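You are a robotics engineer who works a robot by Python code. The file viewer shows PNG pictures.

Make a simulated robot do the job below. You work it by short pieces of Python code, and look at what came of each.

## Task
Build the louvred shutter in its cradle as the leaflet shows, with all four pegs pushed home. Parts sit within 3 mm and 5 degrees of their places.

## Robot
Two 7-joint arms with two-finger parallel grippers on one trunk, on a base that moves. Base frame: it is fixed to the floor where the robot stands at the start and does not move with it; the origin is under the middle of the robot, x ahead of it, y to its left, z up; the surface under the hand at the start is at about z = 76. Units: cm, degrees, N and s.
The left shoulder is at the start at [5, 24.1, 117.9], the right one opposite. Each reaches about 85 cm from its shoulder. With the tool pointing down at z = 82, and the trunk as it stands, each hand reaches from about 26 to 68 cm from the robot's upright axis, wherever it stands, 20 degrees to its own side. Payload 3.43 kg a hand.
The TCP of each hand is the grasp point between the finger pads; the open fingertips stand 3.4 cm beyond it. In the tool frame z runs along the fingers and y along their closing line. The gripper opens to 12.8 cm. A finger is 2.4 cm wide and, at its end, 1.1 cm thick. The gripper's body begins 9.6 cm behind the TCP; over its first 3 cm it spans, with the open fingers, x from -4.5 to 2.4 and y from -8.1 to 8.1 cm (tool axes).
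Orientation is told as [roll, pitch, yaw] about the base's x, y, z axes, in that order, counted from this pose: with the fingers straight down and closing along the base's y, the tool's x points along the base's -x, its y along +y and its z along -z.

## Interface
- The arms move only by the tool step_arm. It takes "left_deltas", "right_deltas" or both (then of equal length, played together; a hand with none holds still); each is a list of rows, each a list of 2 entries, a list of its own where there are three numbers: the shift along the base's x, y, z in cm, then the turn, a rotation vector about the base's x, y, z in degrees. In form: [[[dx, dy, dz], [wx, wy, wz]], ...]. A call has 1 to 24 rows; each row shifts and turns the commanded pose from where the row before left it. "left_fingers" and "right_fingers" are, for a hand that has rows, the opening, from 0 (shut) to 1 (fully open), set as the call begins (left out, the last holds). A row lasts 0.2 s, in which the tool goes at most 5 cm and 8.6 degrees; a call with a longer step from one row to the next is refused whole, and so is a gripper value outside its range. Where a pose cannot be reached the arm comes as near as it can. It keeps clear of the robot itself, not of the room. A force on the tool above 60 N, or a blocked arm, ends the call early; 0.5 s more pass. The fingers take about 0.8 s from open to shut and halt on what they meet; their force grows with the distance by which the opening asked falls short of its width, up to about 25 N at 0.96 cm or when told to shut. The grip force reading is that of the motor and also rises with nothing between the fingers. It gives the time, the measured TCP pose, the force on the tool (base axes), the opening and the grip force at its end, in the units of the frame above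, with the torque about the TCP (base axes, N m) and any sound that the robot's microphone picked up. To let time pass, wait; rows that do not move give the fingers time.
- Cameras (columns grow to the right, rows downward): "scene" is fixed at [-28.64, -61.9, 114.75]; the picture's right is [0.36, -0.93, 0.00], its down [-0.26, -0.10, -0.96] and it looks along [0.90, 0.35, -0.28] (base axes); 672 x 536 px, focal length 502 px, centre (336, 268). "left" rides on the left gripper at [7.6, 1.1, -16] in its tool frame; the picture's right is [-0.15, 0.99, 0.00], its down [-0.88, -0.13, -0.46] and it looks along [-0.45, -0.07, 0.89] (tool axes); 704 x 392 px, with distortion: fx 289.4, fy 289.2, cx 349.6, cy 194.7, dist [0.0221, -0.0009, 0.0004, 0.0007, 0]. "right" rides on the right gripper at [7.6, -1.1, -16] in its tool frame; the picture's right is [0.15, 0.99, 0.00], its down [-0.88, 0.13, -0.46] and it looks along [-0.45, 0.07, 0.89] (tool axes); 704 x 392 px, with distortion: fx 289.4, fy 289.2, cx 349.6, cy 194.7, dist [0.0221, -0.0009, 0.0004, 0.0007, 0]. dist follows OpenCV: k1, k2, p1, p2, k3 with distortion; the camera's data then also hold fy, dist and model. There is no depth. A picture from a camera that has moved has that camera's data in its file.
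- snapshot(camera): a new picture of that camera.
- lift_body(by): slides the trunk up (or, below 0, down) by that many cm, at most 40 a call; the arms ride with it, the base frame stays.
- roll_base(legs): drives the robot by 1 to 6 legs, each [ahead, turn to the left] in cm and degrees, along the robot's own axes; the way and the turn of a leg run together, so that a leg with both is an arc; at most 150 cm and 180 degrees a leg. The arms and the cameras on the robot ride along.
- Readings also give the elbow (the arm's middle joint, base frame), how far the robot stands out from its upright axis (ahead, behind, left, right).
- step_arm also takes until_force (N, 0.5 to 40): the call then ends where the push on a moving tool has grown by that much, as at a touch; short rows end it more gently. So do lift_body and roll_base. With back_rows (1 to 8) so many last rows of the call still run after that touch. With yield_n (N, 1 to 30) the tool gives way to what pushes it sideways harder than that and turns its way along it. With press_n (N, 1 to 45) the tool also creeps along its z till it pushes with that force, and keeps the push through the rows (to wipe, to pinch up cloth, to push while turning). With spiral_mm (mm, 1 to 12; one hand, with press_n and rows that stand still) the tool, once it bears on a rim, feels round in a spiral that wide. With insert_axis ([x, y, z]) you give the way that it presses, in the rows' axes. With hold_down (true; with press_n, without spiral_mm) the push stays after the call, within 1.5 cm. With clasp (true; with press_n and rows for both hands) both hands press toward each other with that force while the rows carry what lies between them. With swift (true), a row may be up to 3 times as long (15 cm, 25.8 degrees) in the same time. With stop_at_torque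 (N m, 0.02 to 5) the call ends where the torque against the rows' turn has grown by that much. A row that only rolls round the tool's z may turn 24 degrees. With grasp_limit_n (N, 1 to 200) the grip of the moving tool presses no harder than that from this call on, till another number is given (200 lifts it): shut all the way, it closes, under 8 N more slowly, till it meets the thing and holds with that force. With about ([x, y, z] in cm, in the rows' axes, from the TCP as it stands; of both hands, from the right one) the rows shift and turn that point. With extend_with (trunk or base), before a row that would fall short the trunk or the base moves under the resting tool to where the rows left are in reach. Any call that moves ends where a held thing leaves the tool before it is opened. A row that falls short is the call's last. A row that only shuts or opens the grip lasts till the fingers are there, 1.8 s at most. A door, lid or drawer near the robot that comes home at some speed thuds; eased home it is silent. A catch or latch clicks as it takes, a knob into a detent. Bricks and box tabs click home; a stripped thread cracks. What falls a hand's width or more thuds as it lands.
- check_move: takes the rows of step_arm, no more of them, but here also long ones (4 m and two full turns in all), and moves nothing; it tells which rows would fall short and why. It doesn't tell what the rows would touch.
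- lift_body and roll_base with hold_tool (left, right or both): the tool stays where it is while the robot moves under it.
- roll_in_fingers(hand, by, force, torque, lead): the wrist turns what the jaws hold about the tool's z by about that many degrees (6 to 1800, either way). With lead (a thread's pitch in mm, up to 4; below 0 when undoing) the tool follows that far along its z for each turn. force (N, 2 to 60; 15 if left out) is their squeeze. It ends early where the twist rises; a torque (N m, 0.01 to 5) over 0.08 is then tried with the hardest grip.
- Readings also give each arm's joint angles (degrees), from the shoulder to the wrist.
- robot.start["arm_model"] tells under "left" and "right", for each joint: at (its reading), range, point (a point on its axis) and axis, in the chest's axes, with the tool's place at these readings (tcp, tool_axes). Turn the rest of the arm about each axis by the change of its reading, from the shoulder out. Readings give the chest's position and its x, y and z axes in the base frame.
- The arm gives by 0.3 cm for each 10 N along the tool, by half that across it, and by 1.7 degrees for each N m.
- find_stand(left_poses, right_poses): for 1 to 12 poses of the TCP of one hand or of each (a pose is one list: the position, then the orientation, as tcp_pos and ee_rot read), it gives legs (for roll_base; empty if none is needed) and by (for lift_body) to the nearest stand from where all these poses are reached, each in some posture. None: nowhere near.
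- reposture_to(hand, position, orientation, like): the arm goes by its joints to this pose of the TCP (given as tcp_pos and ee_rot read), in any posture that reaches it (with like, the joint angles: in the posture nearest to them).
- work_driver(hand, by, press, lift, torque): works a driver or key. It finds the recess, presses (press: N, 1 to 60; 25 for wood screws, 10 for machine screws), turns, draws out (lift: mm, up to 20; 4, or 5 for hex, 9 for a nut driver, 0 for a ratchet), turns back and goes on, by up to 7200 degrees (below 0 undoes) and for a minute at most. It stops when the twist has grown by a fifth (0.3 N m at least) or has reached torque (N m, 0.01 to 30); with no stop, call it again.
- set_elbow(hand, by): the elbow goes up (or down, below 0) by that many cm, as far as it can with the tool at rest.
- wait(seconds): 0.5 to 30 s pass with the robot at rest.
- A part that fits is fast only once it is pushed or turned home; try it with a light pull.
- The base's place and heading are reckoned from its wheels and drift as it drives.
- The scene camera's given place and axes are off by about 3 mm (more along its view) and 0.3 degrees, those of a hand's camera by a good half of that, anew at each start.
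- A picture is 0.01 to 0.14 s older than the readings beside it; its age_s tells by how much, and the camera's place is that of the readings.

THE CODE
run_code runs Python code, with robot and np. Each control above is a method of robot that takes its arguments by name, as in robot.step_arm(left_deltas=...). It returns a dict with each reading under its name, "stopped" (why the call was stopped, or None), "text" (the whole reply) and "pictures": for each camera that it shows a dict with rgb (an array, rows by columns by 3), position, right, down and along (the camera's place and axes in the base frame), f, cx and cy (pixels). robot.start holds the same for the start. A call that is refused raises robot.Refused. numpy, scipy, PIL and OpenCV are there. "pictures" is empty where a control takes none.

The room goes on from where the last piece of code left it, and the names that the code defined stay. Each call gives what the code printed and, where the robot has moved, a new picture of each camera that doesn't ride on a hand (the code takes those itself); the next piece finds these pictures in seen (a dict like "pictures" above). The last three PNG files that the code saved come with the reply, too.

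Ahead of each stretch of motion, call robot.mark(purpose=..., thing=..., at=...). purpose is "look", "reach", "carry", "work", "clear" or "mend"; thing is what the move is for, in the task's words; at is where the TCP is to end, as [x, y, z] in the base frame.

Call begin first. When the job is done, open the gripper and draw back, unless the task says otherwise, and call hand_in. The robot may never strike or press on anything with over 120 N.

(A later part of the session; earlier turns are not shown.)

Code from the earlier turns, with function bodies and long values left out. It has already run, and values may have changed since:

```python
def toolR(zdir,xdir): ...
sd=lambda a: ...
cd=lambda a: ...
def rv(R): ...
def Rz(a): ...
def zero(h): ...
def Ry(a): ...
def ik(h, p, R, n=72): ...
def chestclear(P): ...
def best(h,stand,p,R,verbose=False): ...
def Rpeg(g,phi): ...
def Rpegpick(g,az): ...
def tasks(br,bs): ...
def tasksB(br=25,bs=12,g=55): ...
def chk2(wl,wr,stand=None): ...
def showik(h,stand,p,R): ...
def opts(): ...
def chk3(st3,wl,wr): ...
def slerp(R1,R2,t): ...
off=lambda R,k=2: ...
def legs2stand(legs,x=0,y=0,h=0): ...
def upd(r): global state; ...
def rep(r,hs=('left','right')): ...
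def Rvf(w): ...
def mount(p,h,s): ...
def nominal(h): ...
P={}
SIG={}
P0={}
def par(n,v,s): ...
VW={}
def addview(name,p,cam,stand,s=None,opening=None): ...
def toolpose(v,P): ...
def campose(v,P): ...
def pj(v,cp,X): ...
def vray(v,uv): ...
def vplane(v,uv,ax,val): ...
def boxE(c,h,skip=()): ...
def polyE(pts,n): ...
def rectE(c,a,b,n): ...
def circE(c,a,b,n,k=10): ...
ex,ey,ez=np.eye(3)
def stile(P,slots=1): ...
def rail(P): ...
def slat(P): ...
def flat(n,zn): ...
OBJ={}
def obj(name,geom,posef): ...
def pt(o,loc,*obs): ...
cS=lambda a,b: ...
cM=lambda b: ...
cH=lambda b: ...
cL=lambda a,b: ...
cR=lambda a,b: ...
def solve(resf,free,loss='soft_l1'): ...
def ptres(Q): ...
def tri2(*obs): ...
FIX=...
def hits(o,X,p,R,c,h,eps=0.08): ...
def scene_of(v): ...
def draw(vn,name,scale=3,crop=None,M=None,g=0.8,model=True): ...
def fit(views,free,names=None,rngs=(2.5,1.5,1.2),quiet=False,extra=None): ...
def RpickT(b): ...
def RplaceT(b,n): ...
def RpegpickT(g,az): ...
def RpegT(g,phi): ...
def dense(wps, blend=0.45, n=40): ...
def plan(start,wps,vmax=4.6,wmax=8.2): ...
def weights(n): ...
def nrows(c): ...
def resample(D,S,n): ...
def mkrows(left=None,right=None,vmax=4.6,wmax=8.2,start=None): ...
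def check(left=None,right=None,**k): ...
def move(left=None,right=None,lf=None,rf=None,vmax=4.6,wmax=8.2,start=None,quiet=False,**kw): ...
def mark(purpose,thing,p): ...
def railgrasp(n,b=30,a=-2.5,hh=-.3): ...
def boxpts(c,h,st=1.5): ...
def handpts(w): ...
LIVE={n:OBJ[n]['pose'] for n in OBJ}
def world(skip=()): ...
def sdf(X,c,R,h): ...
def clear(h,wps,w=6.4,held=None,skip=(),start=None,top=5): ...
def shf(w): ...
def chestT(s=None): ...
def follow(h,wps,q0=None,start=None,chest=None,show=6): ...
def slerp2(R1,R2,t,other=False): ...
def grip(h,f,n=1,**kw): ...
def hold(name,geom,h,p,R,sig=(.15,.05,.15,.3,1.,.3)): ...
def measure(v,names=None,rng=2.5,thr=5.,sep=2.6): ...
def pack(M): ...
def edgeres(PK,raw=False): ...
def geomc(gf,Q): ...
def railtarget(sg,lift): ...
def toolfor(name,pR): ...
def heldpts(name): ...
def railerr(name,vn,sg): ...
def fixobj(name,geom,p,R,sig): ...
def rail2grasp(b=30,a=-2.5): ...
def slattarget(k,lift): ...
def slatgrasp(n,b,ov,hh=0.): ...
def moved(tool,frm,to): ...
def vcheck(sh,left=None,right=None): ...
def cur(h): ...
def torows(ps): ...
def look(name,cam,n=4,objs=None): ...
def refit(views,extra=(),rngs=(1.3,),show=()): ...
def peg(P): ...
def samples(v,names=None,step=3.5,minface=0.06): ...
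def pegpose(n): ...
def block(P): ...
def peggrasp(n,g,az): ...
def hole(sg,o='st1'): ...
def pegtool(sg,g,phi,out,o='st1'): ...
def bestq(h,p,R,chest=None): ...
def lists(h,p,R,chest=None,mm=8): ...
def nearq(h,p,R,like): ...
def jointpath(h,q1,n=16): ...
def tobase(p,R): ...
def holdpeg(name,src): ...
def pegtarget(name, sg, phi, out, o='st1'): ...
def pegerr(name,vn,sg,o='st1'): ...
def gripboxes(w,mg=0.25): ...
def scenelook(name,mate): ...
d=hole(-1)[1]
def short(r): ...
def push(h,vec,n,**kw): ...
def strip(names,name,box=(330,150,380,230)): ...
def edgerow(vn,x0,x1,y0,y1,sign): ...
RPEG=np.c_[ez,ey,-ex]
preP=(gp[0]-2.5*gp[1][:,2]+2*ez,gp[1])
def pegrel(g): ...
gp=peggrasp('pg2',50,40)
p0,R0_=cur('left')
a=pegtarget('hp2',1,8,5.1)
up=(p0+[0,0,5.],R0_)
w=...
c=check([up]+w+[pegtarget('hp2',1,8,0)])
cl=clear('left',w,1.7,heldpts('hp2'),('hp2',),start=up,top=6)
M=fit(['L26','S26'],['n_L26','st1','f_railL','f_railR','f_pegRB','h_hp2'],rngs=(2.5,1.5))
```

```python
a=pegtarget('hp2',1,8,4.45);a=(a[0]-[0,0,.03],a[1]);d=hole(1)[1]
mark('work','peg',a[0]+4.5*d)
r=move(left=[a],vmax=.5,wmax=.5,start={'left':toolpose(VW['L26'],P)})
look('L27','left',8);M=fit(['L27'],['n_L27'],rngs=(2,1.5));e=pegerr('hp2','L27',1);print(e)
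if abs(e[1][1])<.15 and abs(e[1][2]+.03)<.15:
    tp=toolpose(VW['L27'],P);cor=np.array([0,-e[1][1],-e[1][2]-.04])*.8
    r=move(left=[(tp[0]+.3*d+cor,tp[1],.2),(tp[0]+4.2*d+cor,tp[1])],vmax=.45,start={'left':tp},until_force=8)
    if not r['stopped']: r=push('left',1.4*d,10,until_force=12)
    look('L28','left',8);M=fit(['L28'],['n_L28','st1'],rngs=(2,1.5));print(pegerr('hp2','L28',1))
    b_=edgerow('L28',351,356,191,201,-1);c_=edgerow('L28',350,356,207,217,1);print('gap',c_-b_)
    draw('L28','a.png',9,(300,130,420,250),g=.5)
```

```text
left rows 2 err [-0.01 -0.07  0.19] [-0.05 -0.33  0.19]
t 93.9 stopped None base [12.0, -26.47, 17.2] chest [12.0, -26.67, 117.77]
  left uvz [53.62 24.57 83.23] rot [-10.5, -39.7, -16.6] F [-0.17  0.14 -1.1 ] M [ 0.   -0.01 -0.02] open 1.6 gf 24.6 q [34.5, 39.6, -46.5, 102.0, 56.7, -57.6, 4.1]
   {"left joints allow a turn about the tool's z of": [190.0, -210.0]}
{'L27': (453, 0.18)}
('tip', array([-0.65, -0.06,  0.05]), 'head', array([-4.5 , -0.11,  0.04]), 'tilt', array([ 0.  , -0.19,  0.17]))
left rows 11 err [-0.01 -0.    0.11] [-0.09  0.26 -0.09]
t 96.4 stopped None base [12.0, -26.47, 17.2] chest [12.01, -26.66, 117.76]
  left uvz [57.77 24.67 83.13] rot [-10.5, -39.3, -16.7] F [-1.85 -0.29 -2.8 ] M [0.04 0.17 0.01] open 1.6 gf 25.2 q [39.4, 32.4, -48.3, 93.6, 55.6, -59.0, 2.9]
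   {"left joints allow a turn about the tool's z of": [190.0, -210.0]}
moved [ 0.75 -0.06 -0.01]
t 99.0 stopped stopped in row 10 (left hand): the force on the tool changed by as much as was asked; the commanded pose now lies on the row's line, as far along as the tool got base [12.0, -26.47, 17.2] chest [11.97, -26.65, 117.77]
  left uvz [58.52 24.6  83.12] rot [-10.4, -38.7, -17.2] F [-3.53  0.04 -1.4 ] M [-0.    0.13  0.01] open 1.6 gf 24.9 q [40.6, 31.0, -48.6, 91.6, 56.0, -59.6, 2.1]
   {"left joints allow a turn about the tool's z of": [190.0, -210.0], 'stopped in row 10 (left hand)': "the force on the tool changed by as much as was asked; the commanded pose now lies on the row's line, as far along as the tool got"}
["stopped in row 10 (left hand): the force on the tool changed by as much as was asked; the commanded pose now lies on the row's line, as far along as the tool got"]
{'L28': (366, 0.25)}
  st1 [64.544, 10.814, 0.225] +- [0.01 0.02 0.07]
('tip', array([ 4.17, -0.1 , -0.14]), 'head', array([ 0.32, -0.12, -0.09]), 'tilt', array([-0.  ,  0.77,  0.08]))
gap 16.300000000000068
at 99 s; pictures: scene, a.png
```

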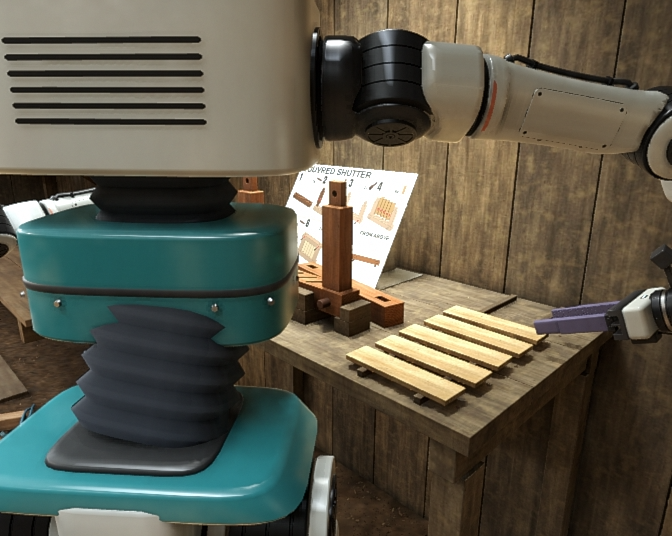

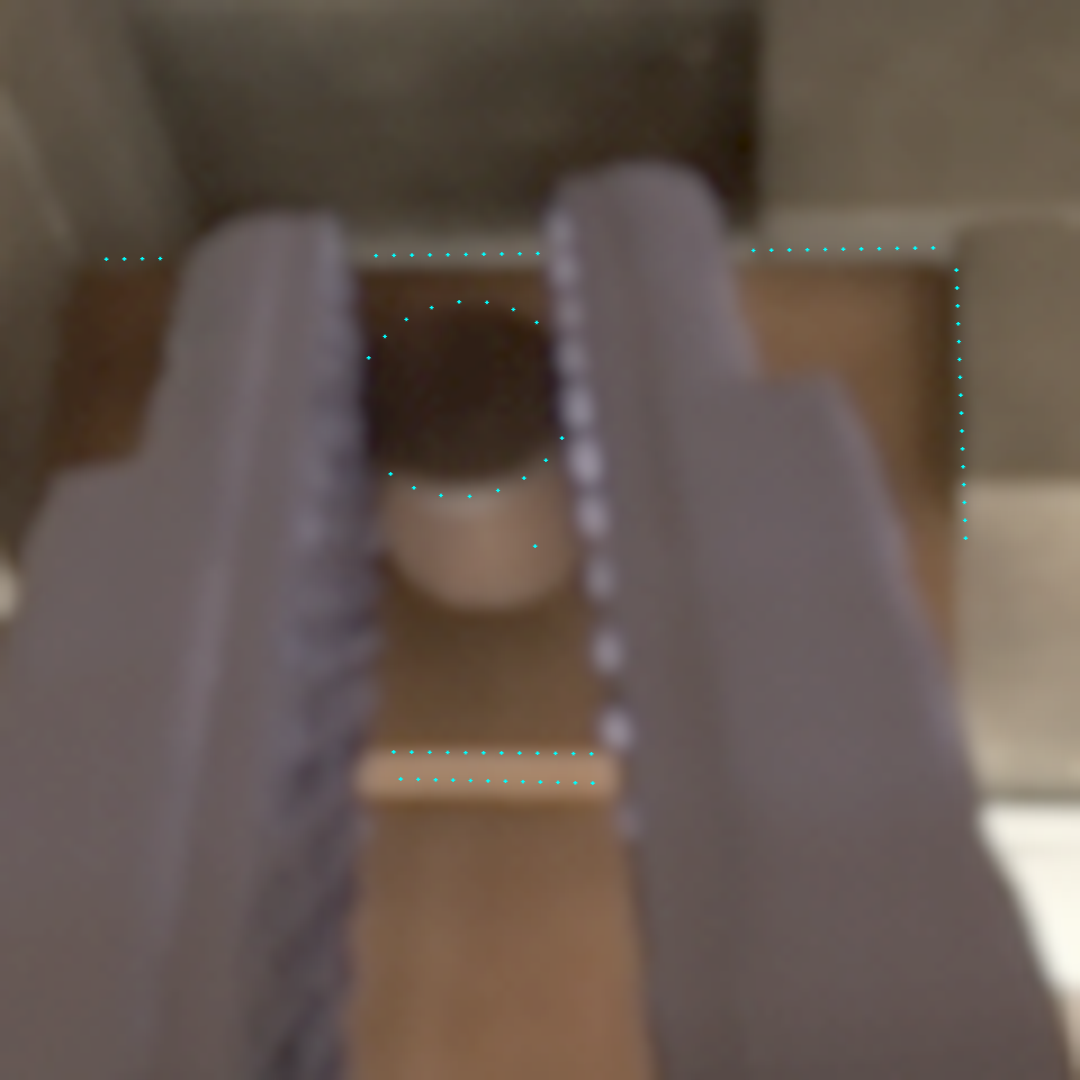

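```python
p0,R0_=cur('left')
def aimtool(az,pitch): 
    z=np.array([cd(az)*cd(pitch),sd(az)*cd(pitch),-sd(pitch)]);return toolR(z,-ez)
Lobs=(np.array([46.,28.,97.]),aimtool(-42,19))
wl=[(p0+[-6,1,4.5],R0_,.3),Lobs]
del LIVE['hp2'];fixobj('pegLB',peg,hole(1)[0],RPEG,[.2,.1,.1,1,1,1])
gs=slatgrasp('sl4',22,2.)
print(check(wl,[gs]));print(clear('left',wl,3.2,top=4),clear('left',[Lobs],12.8,start=wl[0],top=3));q=follow('left',wl,show=3)
print(clear('right',[gs],6.1))
# the slat in its slot: finger clearance from the rails
for k,b,ov in((2,22,2.),(2,22,1.8),(-1,22,2.),(-2,5,1.5),(-2,5,1.7)):
    g_=slatgrasp('sl4',b,ov);ts=moved(g_,OBJ['sl4']['pose'](P),slattarget(k,-.05))
    print(k,b,ov,clear('right',[(ts[0]+[0,0,4],ts[1])],5.7,start=ts,top=2))
```

```text
(10, 'every row is in reach')
[(0.34, ('fing', 'st1.0'), 0.0), (0.55, ('fing', 'cr1'), 0.0), (0.64, ('fing', 'pegLB.2'), 0.0), (0.79, ('fing', 'pegLB.1'), 0.0)] [(5.92, ('fing', 'cr1'), 0.0), (7.0, ('fing', 'cr5'), 0.0), (7.06, ('fing', 'st1.0'), 0.0)]
    (array([ 41.,  31., -49.,  92.,  56., -59.,   2.]), 54, array([14., 26., 98.]))
    (array([ 32.,  49., -34., 103.,  88., -57., -29.]), 58, array([  4.,  27., 101.]))
    (array([ 30.,  45., -20.,  86., 117., -78., -72.]), 37, array([ 5., 27., 99.]))
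[(0.49, ('fing', 'table'), 1.0), (0.51, ('fing', 'sl3.0'), 1.0), (0.52, ('fing', 'sl4.0'), 0.5), (1.77, ('fing', 'run1'), 1.0), (6.74, ('body', 'table'), 1.0)]
2 22 2.0 [(0.07, ('fing', 'railL.0'), 0.0), (0.75, ('fing', 'railL.1'), 0.92)]
2 22 1.8 [(0.27, ('fing', 'railL.0'), 0.0), (0.75, ('fing', 'railL.1'), 0.83)]
-1 22 2.0 [(2.27, ('fing', 'railR.1'), 0.0), (3.16, ('fing', 'railR.0'), 0.0)]
-2 5 1.5 [(0.17, ('fing', 'railR.0'), 0.0), (0.47, ('fing', 'railR.1'), 0.0)]
-2 5 1.7 [(-0.03, ('fing', 'railR.0'), 0.0), (0.47, ('fing', 'railR.1'), 0.08)]
at 99 s; pictures: scene
```

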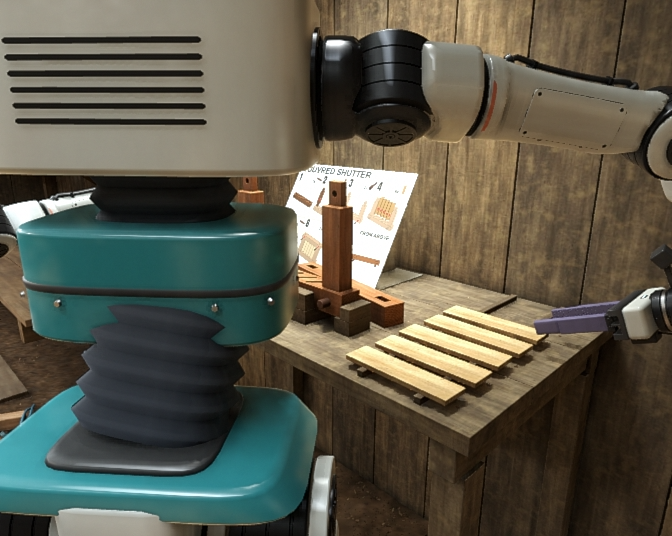

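```python
mark('clear','peg',Lobs[0])
r=grip('left',2.8/12.8)
w1=(p0+[-4.5,.5,3],R0_)
r=move(left=[w1],quiet=True)
gs=slatgrasp('sl4',22,1.7,hh=-.05)
look('R29','right');M=fit(['R29'],['n_R29'],rngs=(2,1.3));print(P['n_R29'])
mark('reach','slat',gs[0])
r=move(left=[Lobs],right=[(gs[0]+[0,-.6,1.5],gs[1]),gs],lf=1.,rf=6.1/12.8,start={'left':w1,'right':toolpose(VW['R29'],P)})
look('R30','right');M=fit(['R30'],['n_R30'],rngs=(2,1.3));tp=toolpose(VW['R30'],P);print(tp[0]-gs[0],rv(tp[1]@gs[1].T))
look('L30','left',8);draw('R30','a.png',3.5,(150,0,600,300));draw('L30','b.png',2.5)
```

```text
t 100.3 stopped None base [12.0, -26.47, 17.2] chest [12.0, -26.67, 117.77]
  left uvz [58.54 24.62 83.16] rot [-10.4, -38.8, -17.1] F [ 0.   0.  -0.4] M [ 0.02 -0.01  0.04] open 2.83 gf 0.1 q [40.5, 31.1, -48.6, 91.8, 55.9, -59.5, 2.2]
   {"left joints allow a turn about the tool's z of": [190.0, -210.0]}
{'R29': (777, 0.09)}
[-0.07 -0.01 -0.01 -0.03 -0.01 -0.01]
left rows 8 err [ 0.08 -0.12 -0.16] [-0.64 -0.24  0.33]
right rows 8 err [ 0.13 -0.01 -0.1 ] [-0.2  -0.11  0.14]
t 103.9 stopped None base [11.99, -26.47, 17.2] chest [11.98, -26.57, 117.84]
  left uvz [46.02 27.89 96.84] rot [-1.0, -71.6, -65.1] F [-0.64 -0.29 -0.7 ] M [-0.02  0.01  0.02] open 12.77 gf 0.1 q [30.5, 47.1, -23.0, 86.2, 120.2, -75.6, -73.2]
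  right uvz [ 83.77 -37.26  78.73] rot [0.3, 67.8, -113.7] F [ 0.01  0.22 -0.5 ] M [0.01 0.   0.  ] open 6.16 gf 0.0 q [47.2, 76.2, -122.6, 47.0, 35.6, 82.9, -145.8]
   {"left joints allow a turn about the tool's z of": [100.0, -270.0], "right joints allow a turn about the tool's z of": [320.0, -30.0]}
{'R30': (743, 0.1)}
[0.01 0.02 0.01] [-0.17 -0.09  0.11]
at 104 s; pictures: scene, a.png, b.png
```

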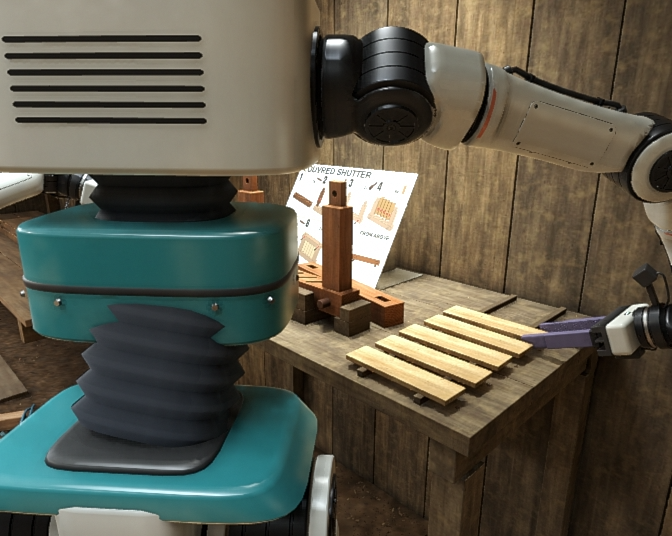

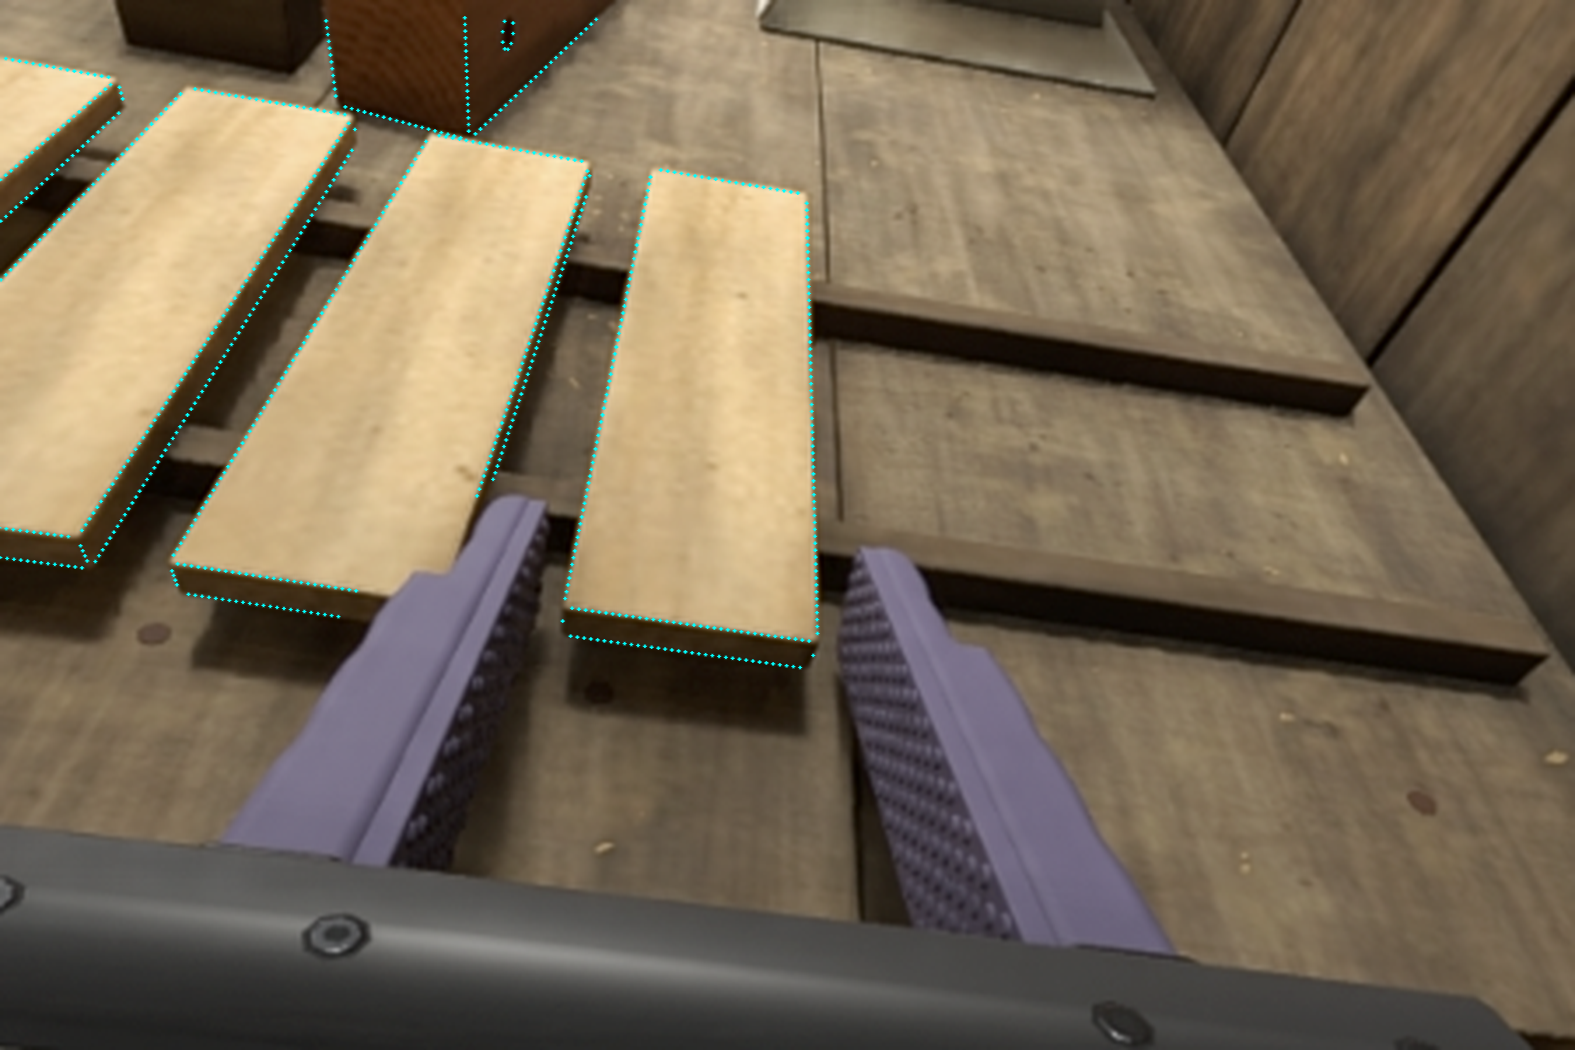

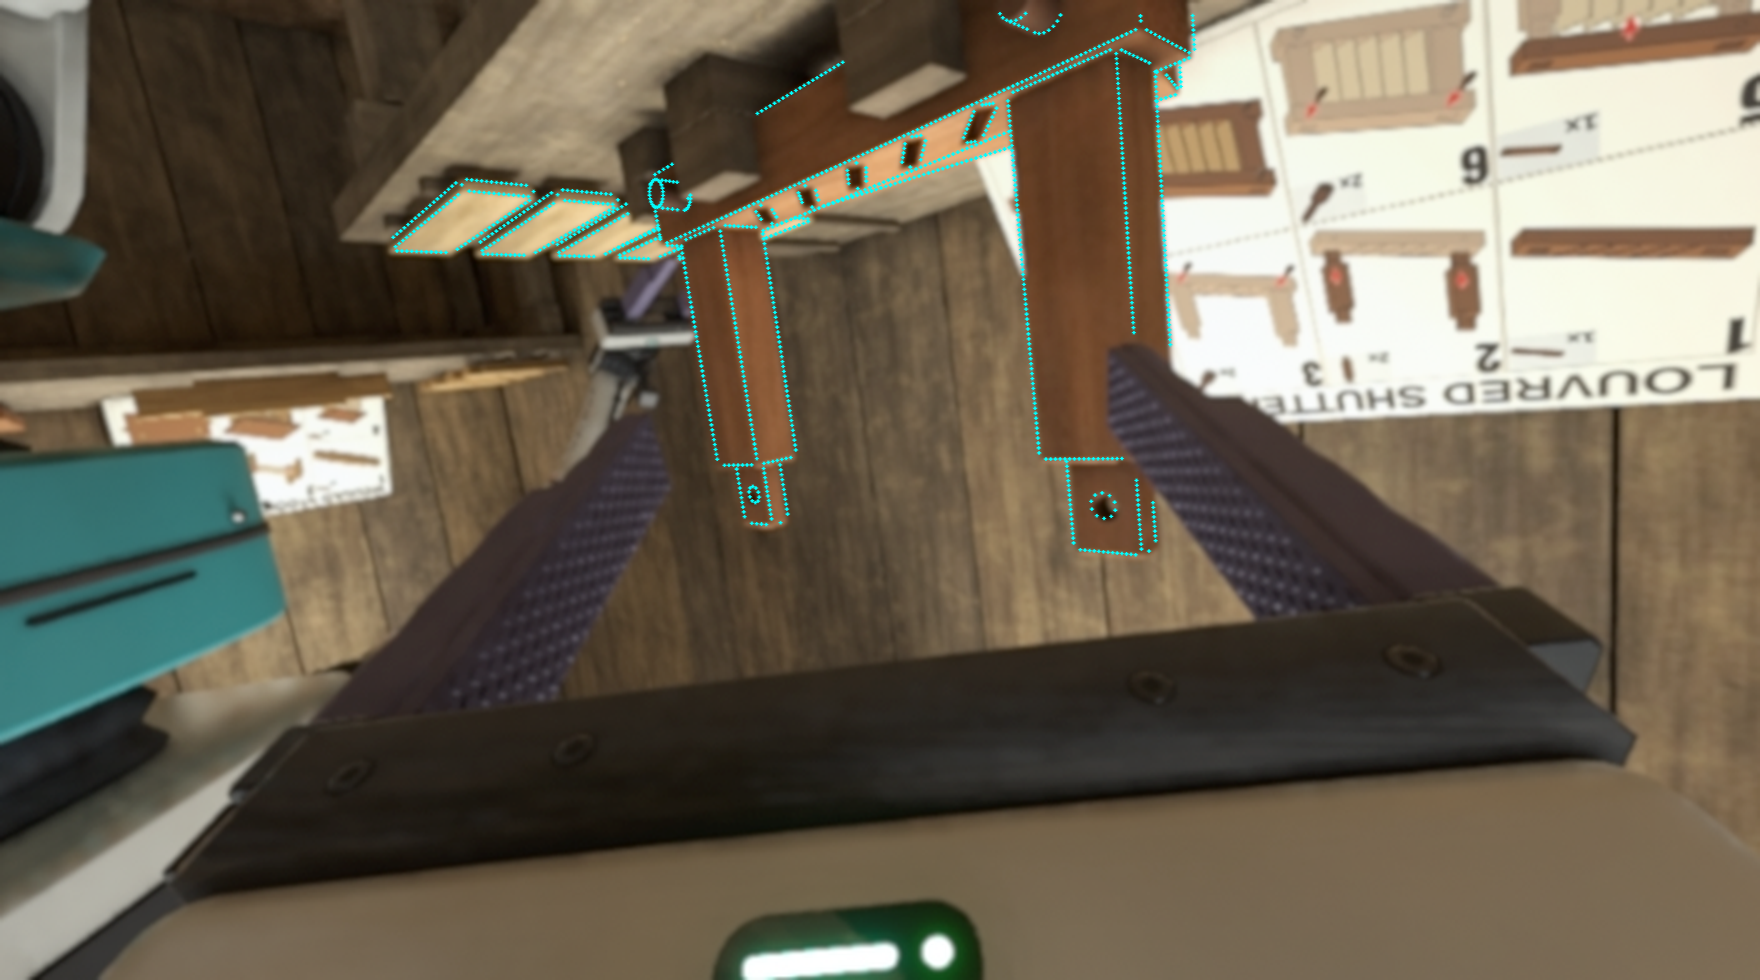

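```python
def holdslat(name,src,tp):
    p,R=OBJ[src]['pose'](P);tR=tp[1];yaw=np.degrees(np.arctan2(-tR[0,2],tR[1,2]));R=Rvf([0,0,yaw]);p=p-tR[:,1]*((p-tp[0])@tR[:,1])+tR[:,1]*0.03
    rel=(tR.T@(p-tp[0]),tR.T@R);par('h_'+name,np.zeros(6),(.1,.08,.06,.3,.5,.3));piv=np.array([0,0,2.6])
    def relp(Q): d=Q['h_'+name];Rd=Rvf(d[3:]);return piv+Rd@(rel[0]-piv)+d[:3],Rd@rel[1]
    def posef(Q,v=None):
        a,Ra=relp(Q);tp,tR=toolpose(v,Q) if (v is not None and v['cam']=='right') else (toolpose(VW[v['mate']],Q) if v is not None and 'mate' in v else cur('right'))
        return tp+tR@a,tR@Ra
    OBJ[name]=dict(geom=slat,pose=posef,rel=relp,hand='right');LIVE[name]=posef;del LIVE[src]
r=grip('right',0)
holdslat('hs2','sl4',tp)
look('R31','right');M=fit(['R31'],['n_R31','h_hs2'],rngs=(2.5,1.3))
def slatpath(name,k,lift=2.4):
    hov=toolfor(name,slattarget(k,lift));p0,R0_=cur('right');s=np.array([.707,-.707,0])
    return [(p0+[0,0,8],R0_),(np.array([80,-19,99.]),slerp(R0_,hov[1],.5)),(np.array([73,max(hov[0][1]-9,0),107.]),hov[1]),(hov[0]+2.5*s+[0,0,2.],hov[1]),hov]
wp=slatpath('hs2',2)
print(check(right=wp+[toolfor('hs2',slattarget(2,-.2))]));print(clear('right',wp,5,heldpts('hs2'),('hs2',),top=9));q=follow('right',wp,show=6)
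```

```text
t 105.1 stopped None base [11.99, -26.47, 17.2] chest [11.99, -26.57, 117.84]
  right uvz [ 83.78 -37.26  78.73] rot [0.3, 67.8, -113.7] F [ 0.08 -0.18  0.1 ] M [0.01 0.02 0.03] open 4.9 gf 24.5 q [47.2, 76.2, -122.6, 46.9, 35.7, 82.9, -145.8]
   {"right joints allow a turn about the tool's z of": [320.0, -30.0]}
{'R31': (742, 0.09)}
  h_hs2 [-0.002, 0.013, 0.038, 0.194, 0.019, -0.153] +- [0.02 0.02 0.05 0.13 0.08 0.21]
(24, 'every row is in reach')
[(-0.13, ('held', 'run2'), 0.0), (-0.12, ('held', 'run1'), 0.0), (0.33, ('fing', 'table'), 0.0), (0.71, ('held', 'railL.0'), 1.0), (0.73, ('fing', 'railL.1'), 1.0), (0.74, ('held', 'st1.0'), 1.0), (1.07, ('held', 'table'), 0.0), (1.2, ('fing', 'sl3.0'), 0.0), (1.57, ('held', 'railL.1'), 1.0)]
    (array([  47.,   75., -123.,   46.,   36.,   83., -146.]), 24, array([ 66., -52., 111.]))
    (array([  98.,   99., -128.,   76.,  -15.,   68., -128.]), 19, array([ 60., -59., 116.]))
    (array([ 115.,   93., -121.,   96.,  -51.,   67., -119.]), 26, array([ 63., -57., 117.]))
    (array([  83.,   74.,  -73.,  104.,  -76.,   76., -112.]), 39, array([ 69., -49., 117.]))
    (array([  94.,   38.,  -77.,   96.,  -98.,   90., -118.]), 25, array([ 72., -30., 120.]))
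    (array([  97.,   10.,  -82.,   80., -105.,   91., -115.]), 24, array([ 67., -16., 122.]))
at 105 s; pictures: scene
```

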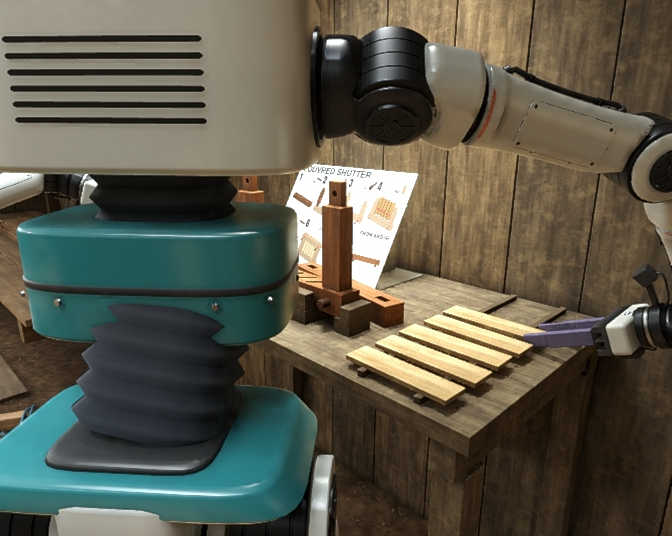

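```python
SV=np.array([.707,-.707,0]);NV=np.array([.707,.707,0])
wp[-1]=(wp[-1][0]+.6*SV+[0,0,.2],wp[-1][1])
print([x for x in clear('right',wp,5,heldpts('hs2'),('hs2',),top=25) if 0.05<x[2]<.9][:5])
mark('carry','slat',toolfor('hs2',slattarget(2,0))[0])
r=move(right=wp)
def pair(i):
    look('R%d'%i,'right');v=look('L%d'%i,'left',8);v['mate']='R%d'%i;w=VW['R%d'%i]
    v['occ']=[(*toolpose(w,P),c,h) for c,h in gripboxes(w['open'])];return ['R%d'%i,'L%d'%i]
def slaterr(name,vn,k):
    p,R=OBJ[name]['pose'](P,VW[vn] if vn else None);pt_,Rt=slattarget(k,0);h=P['sl_dim'][1]/2;F=np.array([SV,NV,ez])
    return dict(bottom=F@(p+R[:,1]*h-pt_-Rt[:,1]*h),top=F@(p-R[:,1]*h-pt_+Rt[:,1]*h),rot=F@rv(R@Rt.T))
vs=pair(32)
draw('R32','a.png',2.5);draw('L32','b.png',5,(250,0,500,260))
```

```text
[(1.91, ('held', 'cr2'), 0.69), (2.33, ('held', 'railR.0'), 0.55), (2.63, ('held', 'st2.0'), 0.67), (2.92, ('held', 'cr4'), 0.52), (3.47, ('held', 'railR.2'), 0.55)]
right rows 24 err [0.02 0.13 0.04] [ 0.18  0.45 -0.32]
t 110.3 stopped None base [12.0, -26.47, 17.2] chest [12.06, -26.59, 117.9]
  right uvz [ 64.05  18.   105.36] rot [0.7, -22.0, 20.3] F [-0.39  0.37 -0.2 ] M [-0.   -0.01  0.01] open 4.9 gf 25.5 q [99.7, 11.4, -86.4, 80.7, -101.4, 87.6, -113.8]
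   {"right joints allow a turn about the tool's z of": [300.0, -50.0]}
at 110 s; pictures: scene, a.png, b.png
```

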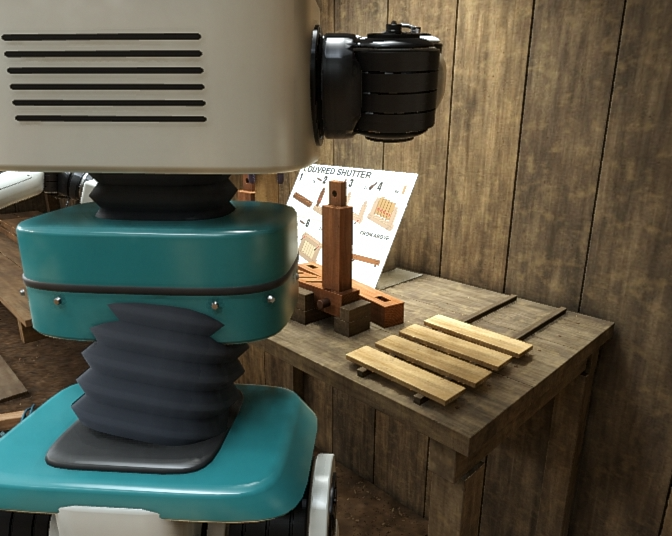

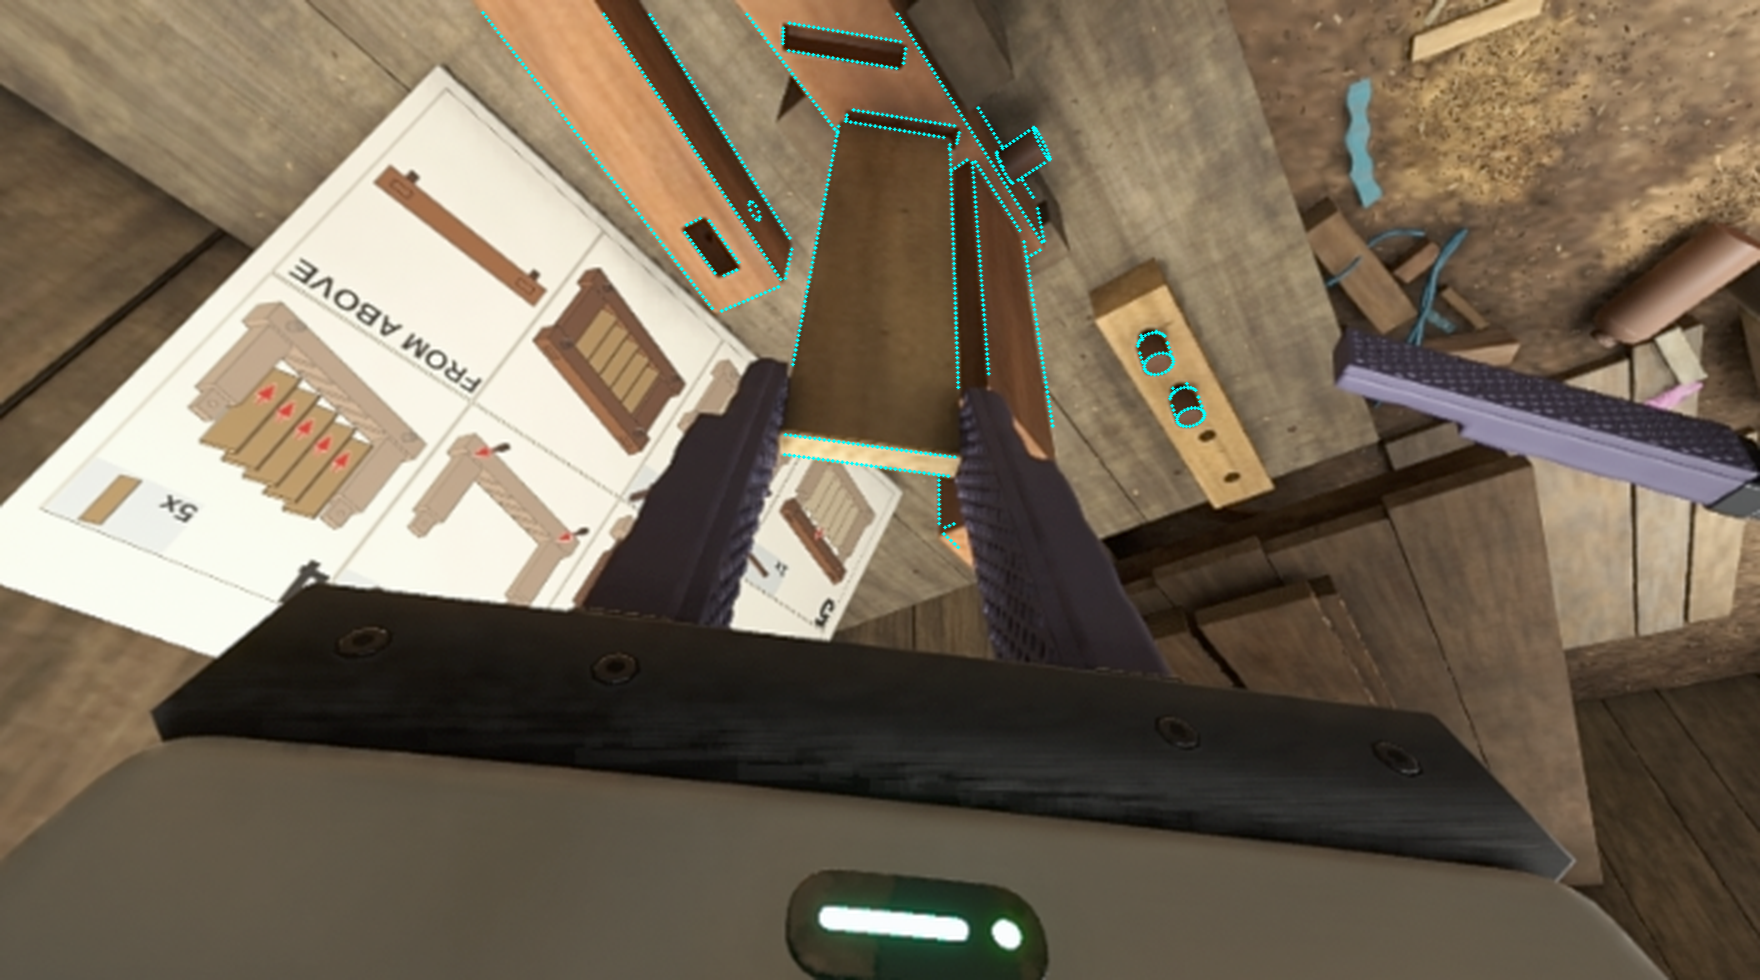

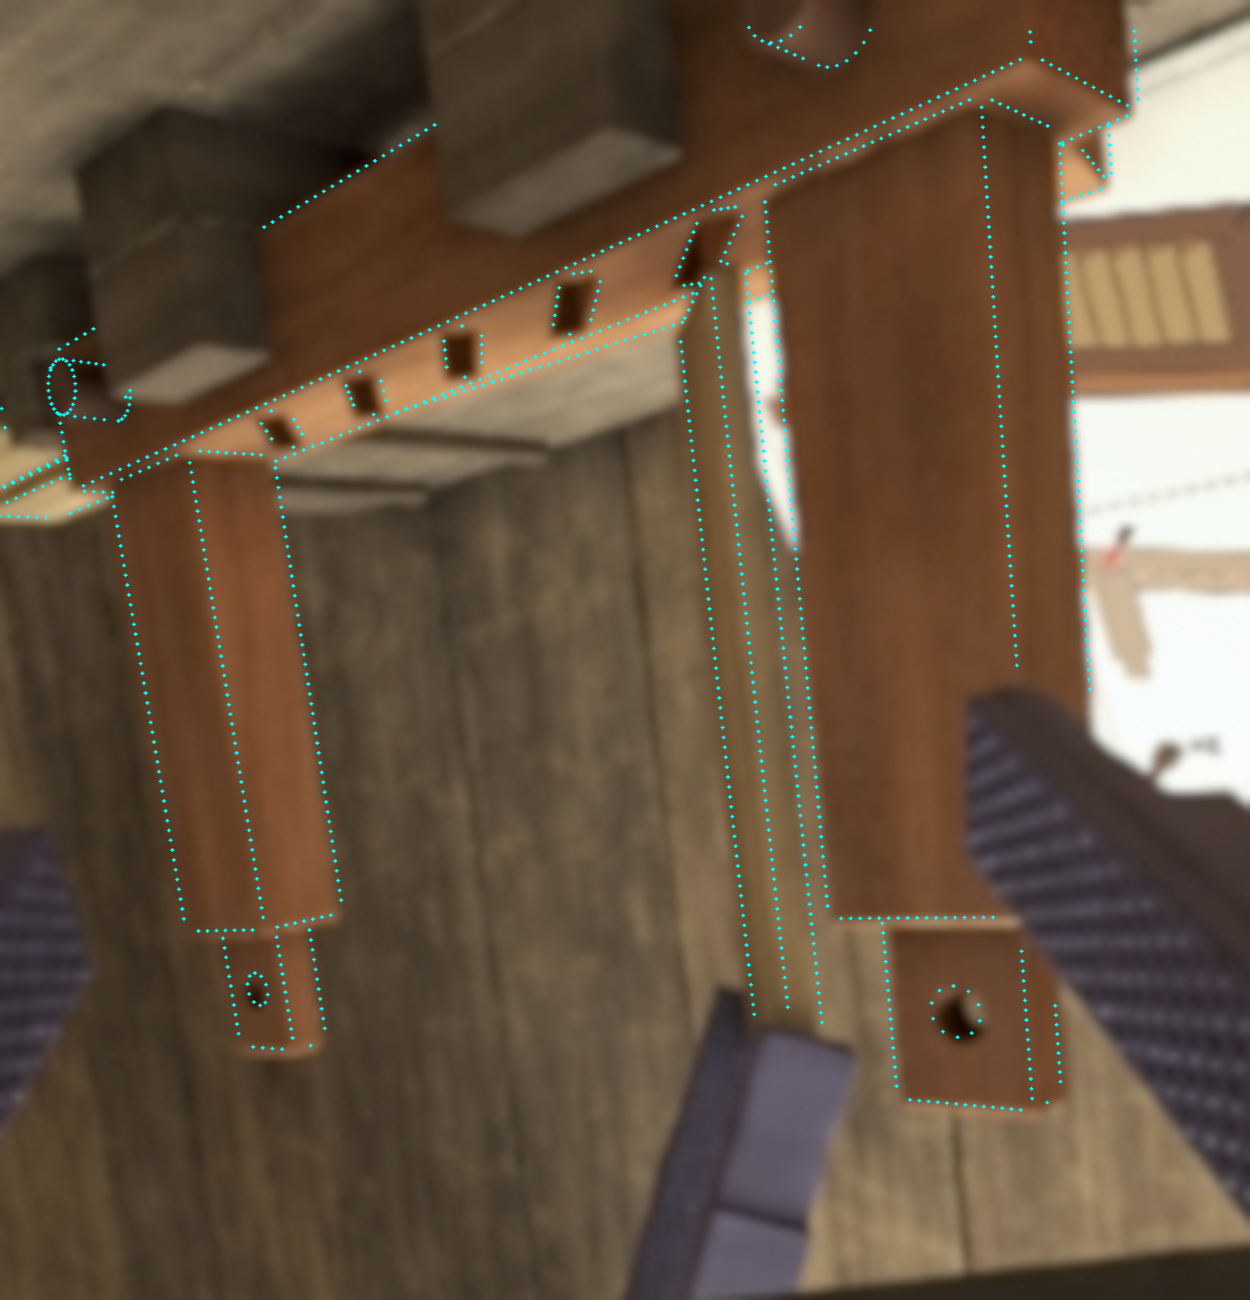

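```python
_addview=addview
def addview(name,*a,**k):
    v=_addview(name,*a,**k)
    if 'n_'+name in SIG: SIG['n_'+name]=np.array([.06]*3+[.07]*3)
    return v
for n in('L30','L32','R32','R31'): SIG['n_'+n]=np.array([.06]*3+[.07]*3)
scenelook('S32','R32')
VW['L30']['objs']=[o for o in VW['L30']['objs']]
P0['st1']=P['st1'].copy()
fr=['n_R32','n_L32','n_L30','n_R31','st1','f_railL','f_railR','f_pegRB','f_pegLB','h_hs2']
M=fit(['R32','L32','L30','S32','R31'],fr,rngs=(3,2,1.3))
print(P['n_L32'],P['n_R32'],P['n_L30']);print(slaterr('hs2','R32',2))
draw('R32','a.png',9,(290,0,440,110),g=.6);draw('L32','b.png',5,(250,0,500,260))
```

```text
{'R32': (566, 0.11), 'L32': (709, 0.19), 'L30': (591, 0.16), 'S32': (554, 0.1), 'R31': (738, 0.1)}
  st1 [64.543, 10.803, 0.338] +- [0.01 0.01 0.04]
  f_railL [0.013, 0.056, -0.007, 0.028, 0.173, -0.285] +- [0.01 0.01 0.01 0.04 0.06 0.17]
  f_railR [0.043, 0.075, 0.039, 0.207, 0.226, 0.065] +- [0.02 0.02 0.01 0.14 0.11 0.34]
  f_pegRB [-0.066, 0.015, -0.11, 0.034, -1.436, -0.778] +- [0.02 0.03 0.02 1.   0.64 0.77]
  f_pegLB [-0.078, -0.051, -0.03, -0.287, -2.401, 0.629] +- [0.01 0.02 0.01 0.99 0.38 0.51]
  h_hs2 [0.044, 0.021, -0.059, 0.292, -0.133, 0.06] +- [0.01 0.01 0.02 0.1  0.05 0.15]
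[ 0.08  0.   -0.08  0.02  0.06  0.1 ] [-0.04  0.01 -0.05 -0.04  0.01  0.09] [ 0.09  0.   -0.07  0.02  0.07  0.09]
{'bottom': array([ 0.35, -0.02,  2.66]), 'top': array([ 0.47, -0.01,  2.66]), 'rot': array([-0.04,  0.35, -0.59])}
at 110 s; pictures: a.png, b.png
```

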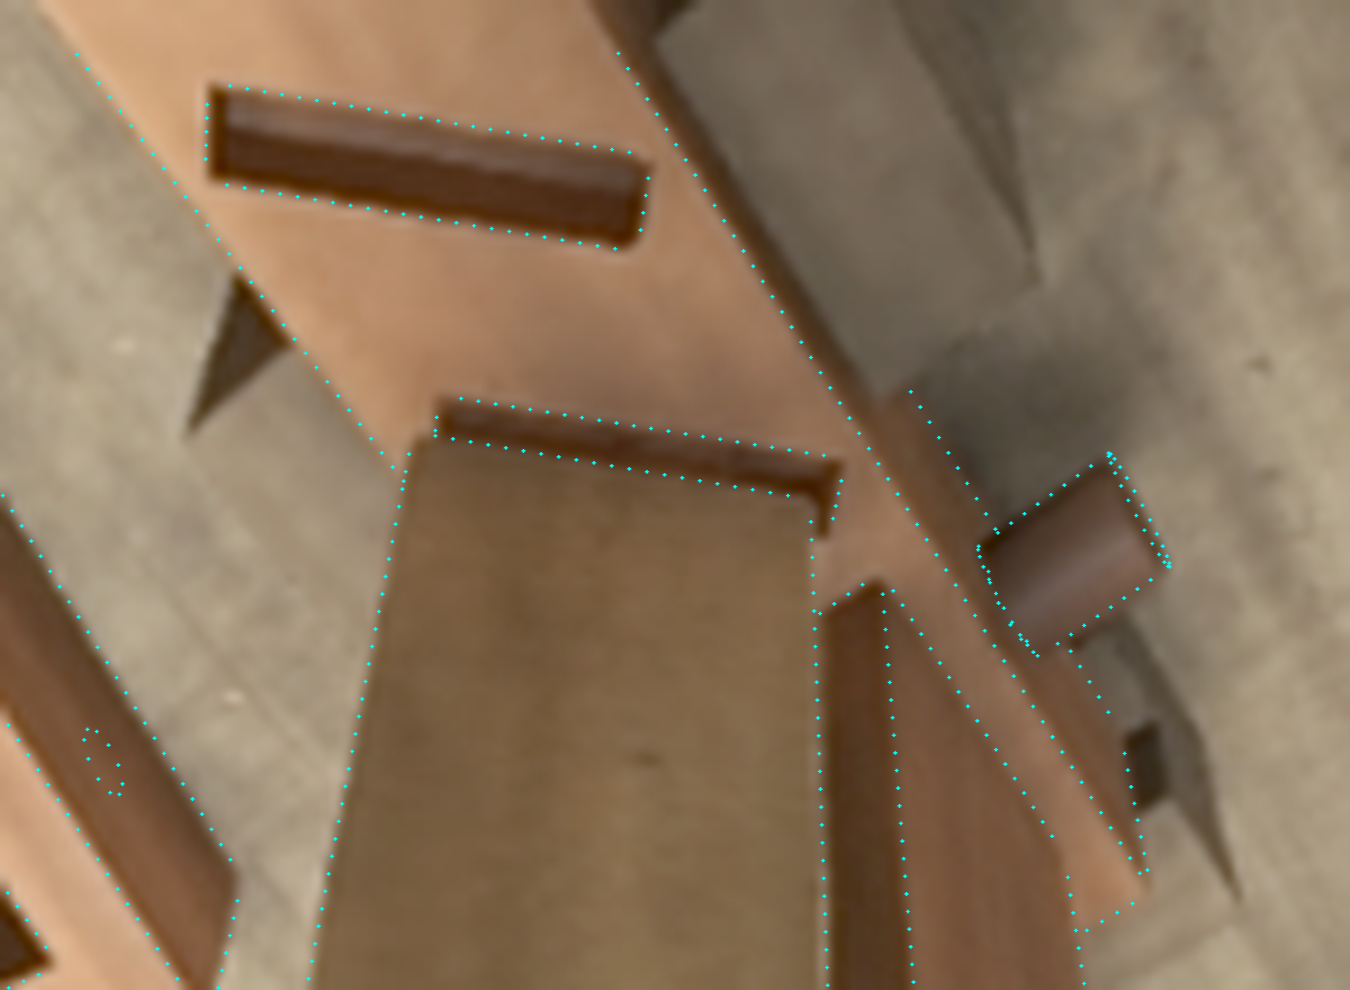

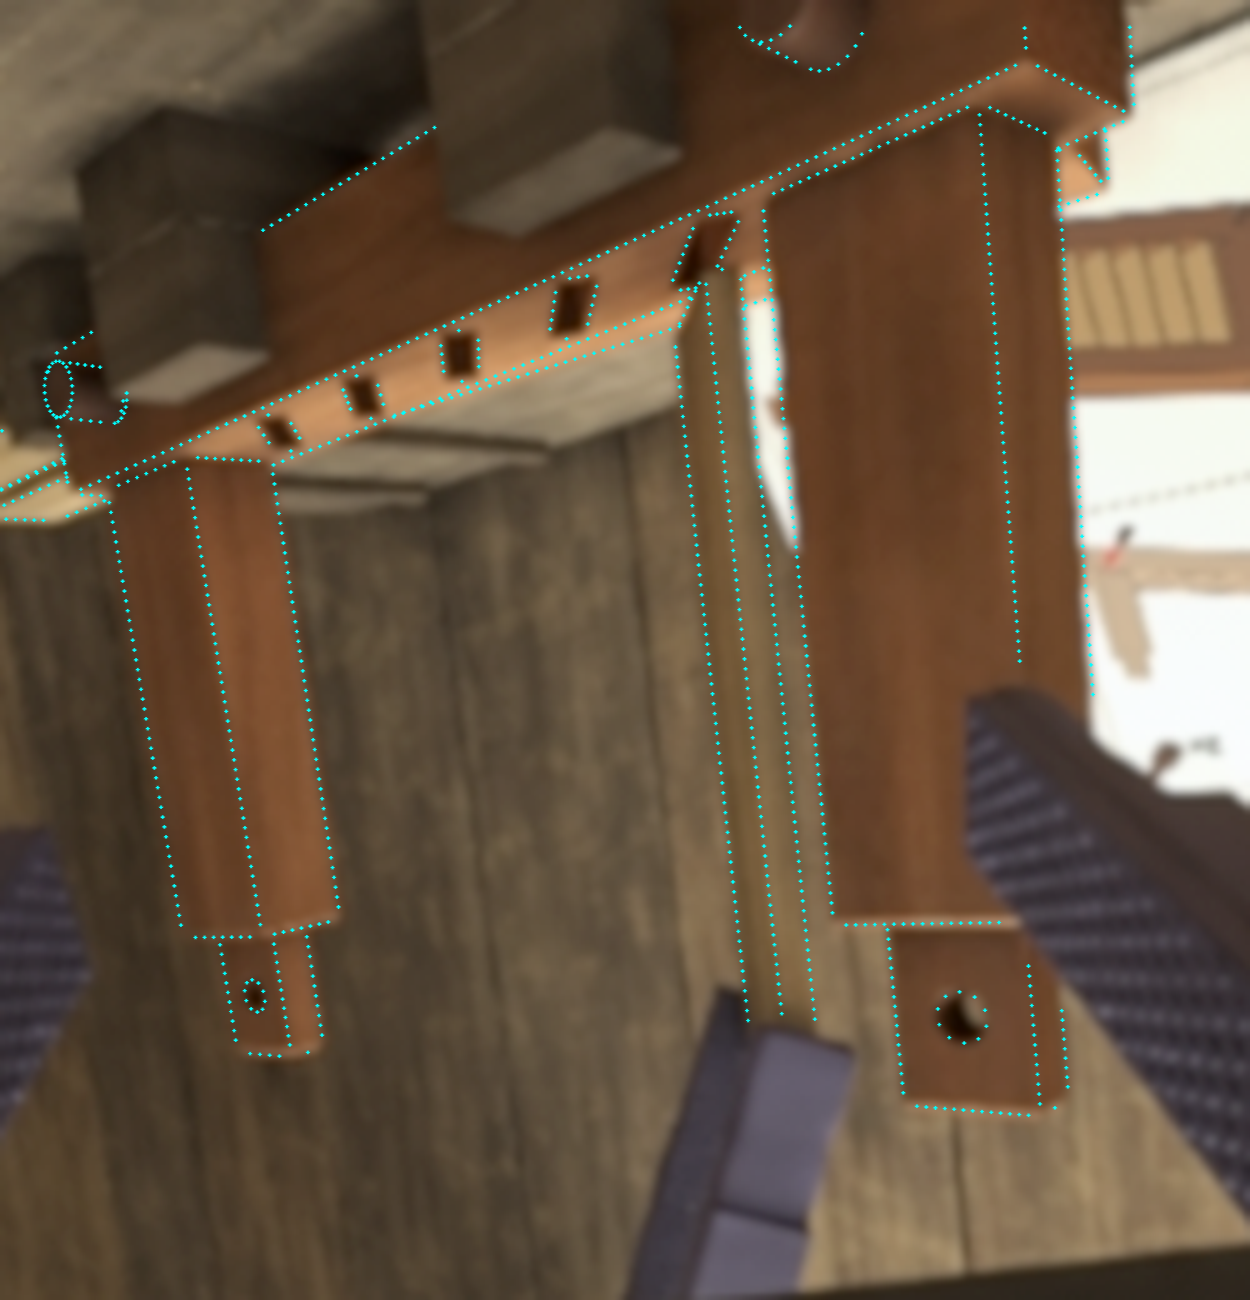

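```python
import inspect
print(cur('right'),cur('left'))
print(list(OBJ.keys()), list(LIVE.keys()), list(FIX.keys()) if isinstance(FIX,dict) else FIX)
```

```text
(array([ 64.1 ,  17.98, 105.36]), array([[-0.66, -0.71,  0.26],
       [-0.65,  0.71,  0.27],
       [-0.37,  0.01, -0.93]])) (array([46.1 , 27.89, 96.84]), array([[-0.24,  0.66,  0.71],
       [ 0.21,  0.75, -0.63],
       [-0.95, -0.01, -0.32]]))
['sl0', 'sl1', 'sl2', 'sl3', 'sl4', 'st1', 'st2', 'ra1', 'ra2', 'hr1', 'railL', 'hr2', 'railR', 'pg0', 'pg1', 'pg2', 'pg3', 'hp1', 'pegRB', 'hp2', 'pegLB', 'hs2'] ['sl0', 'sl1', 'sl2', 'sl3', 'st1', 'st2', 'railL', 'railR', 'pg0', 'pg1', 'pegRB', 'pegLB', 'hs2'] [(array([60.7 ,  3.35, 79.  ]), array([1.25, 2.5 , 3.05])), (array([60.7, 18.4, 79. ]), array([1.25, 2.5 , 3.05])), (array([68.15,  3.35, 79.  ]), array([1.25, 2.5 , 3.05])), (array([68.15, 18.4 , 79.  ]), array([1.25, 2.5 , 3.05])), (array([64.4, -8. , 78.6]), array([2.9 , 1.25, 2.6 ])), (array([64.4, 29.6, 78.6]), array([2.9 , 1.25, 2.6 ])), (array([60.35, 48.65, 77.45]), array([ 2.2, 11.3,  1.5]))]
at 110 s; pictures: none, as the robot has not moved
```

```python
print(slaterr('hs2','R32',2))
tg=toolfor('hs2',slattarget(2,2.0))
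st=toolpose(VW['R32'],P)
print(tg[0]-st[0], rv(tg[1]@st[1].T))
print(clear('right',[tg],w=4.9,held=heldpts('hs2'),skip=('hs2',),start=st))
print(P['st_slot'],P['sl_dim'],P['rl_dim'])
draw('L32','a.png',scale=2);draw('R32','b.png',scale=2)
```

```text
{'bottom': array([ 0.35, -0.02,  2.66]), 'top': array([ 0.47, -0.01,  2.66]), 'rot': array([-0.04,  0.35, -0.59])}
[-0.32  0.33 -0.66] [-0.22 -0.27  0.59]
[(0.34, ('held', 'st1.0'), 1.0), (0.85, ('fing', 'railL.1'), 0.0), (0.86, ('held', 'railL.0'), 1.0), (1.8, ('held', 'railL.1'), 1.0), (1.81, ('held', 'railL.2'), 1.0)]
[ 4.19  5.14  1.02 44.98] [ 4.92 19.41  0.79] [ 4.9  15.89  3.48]
at 110 s; pictures: a.png, b.png
```

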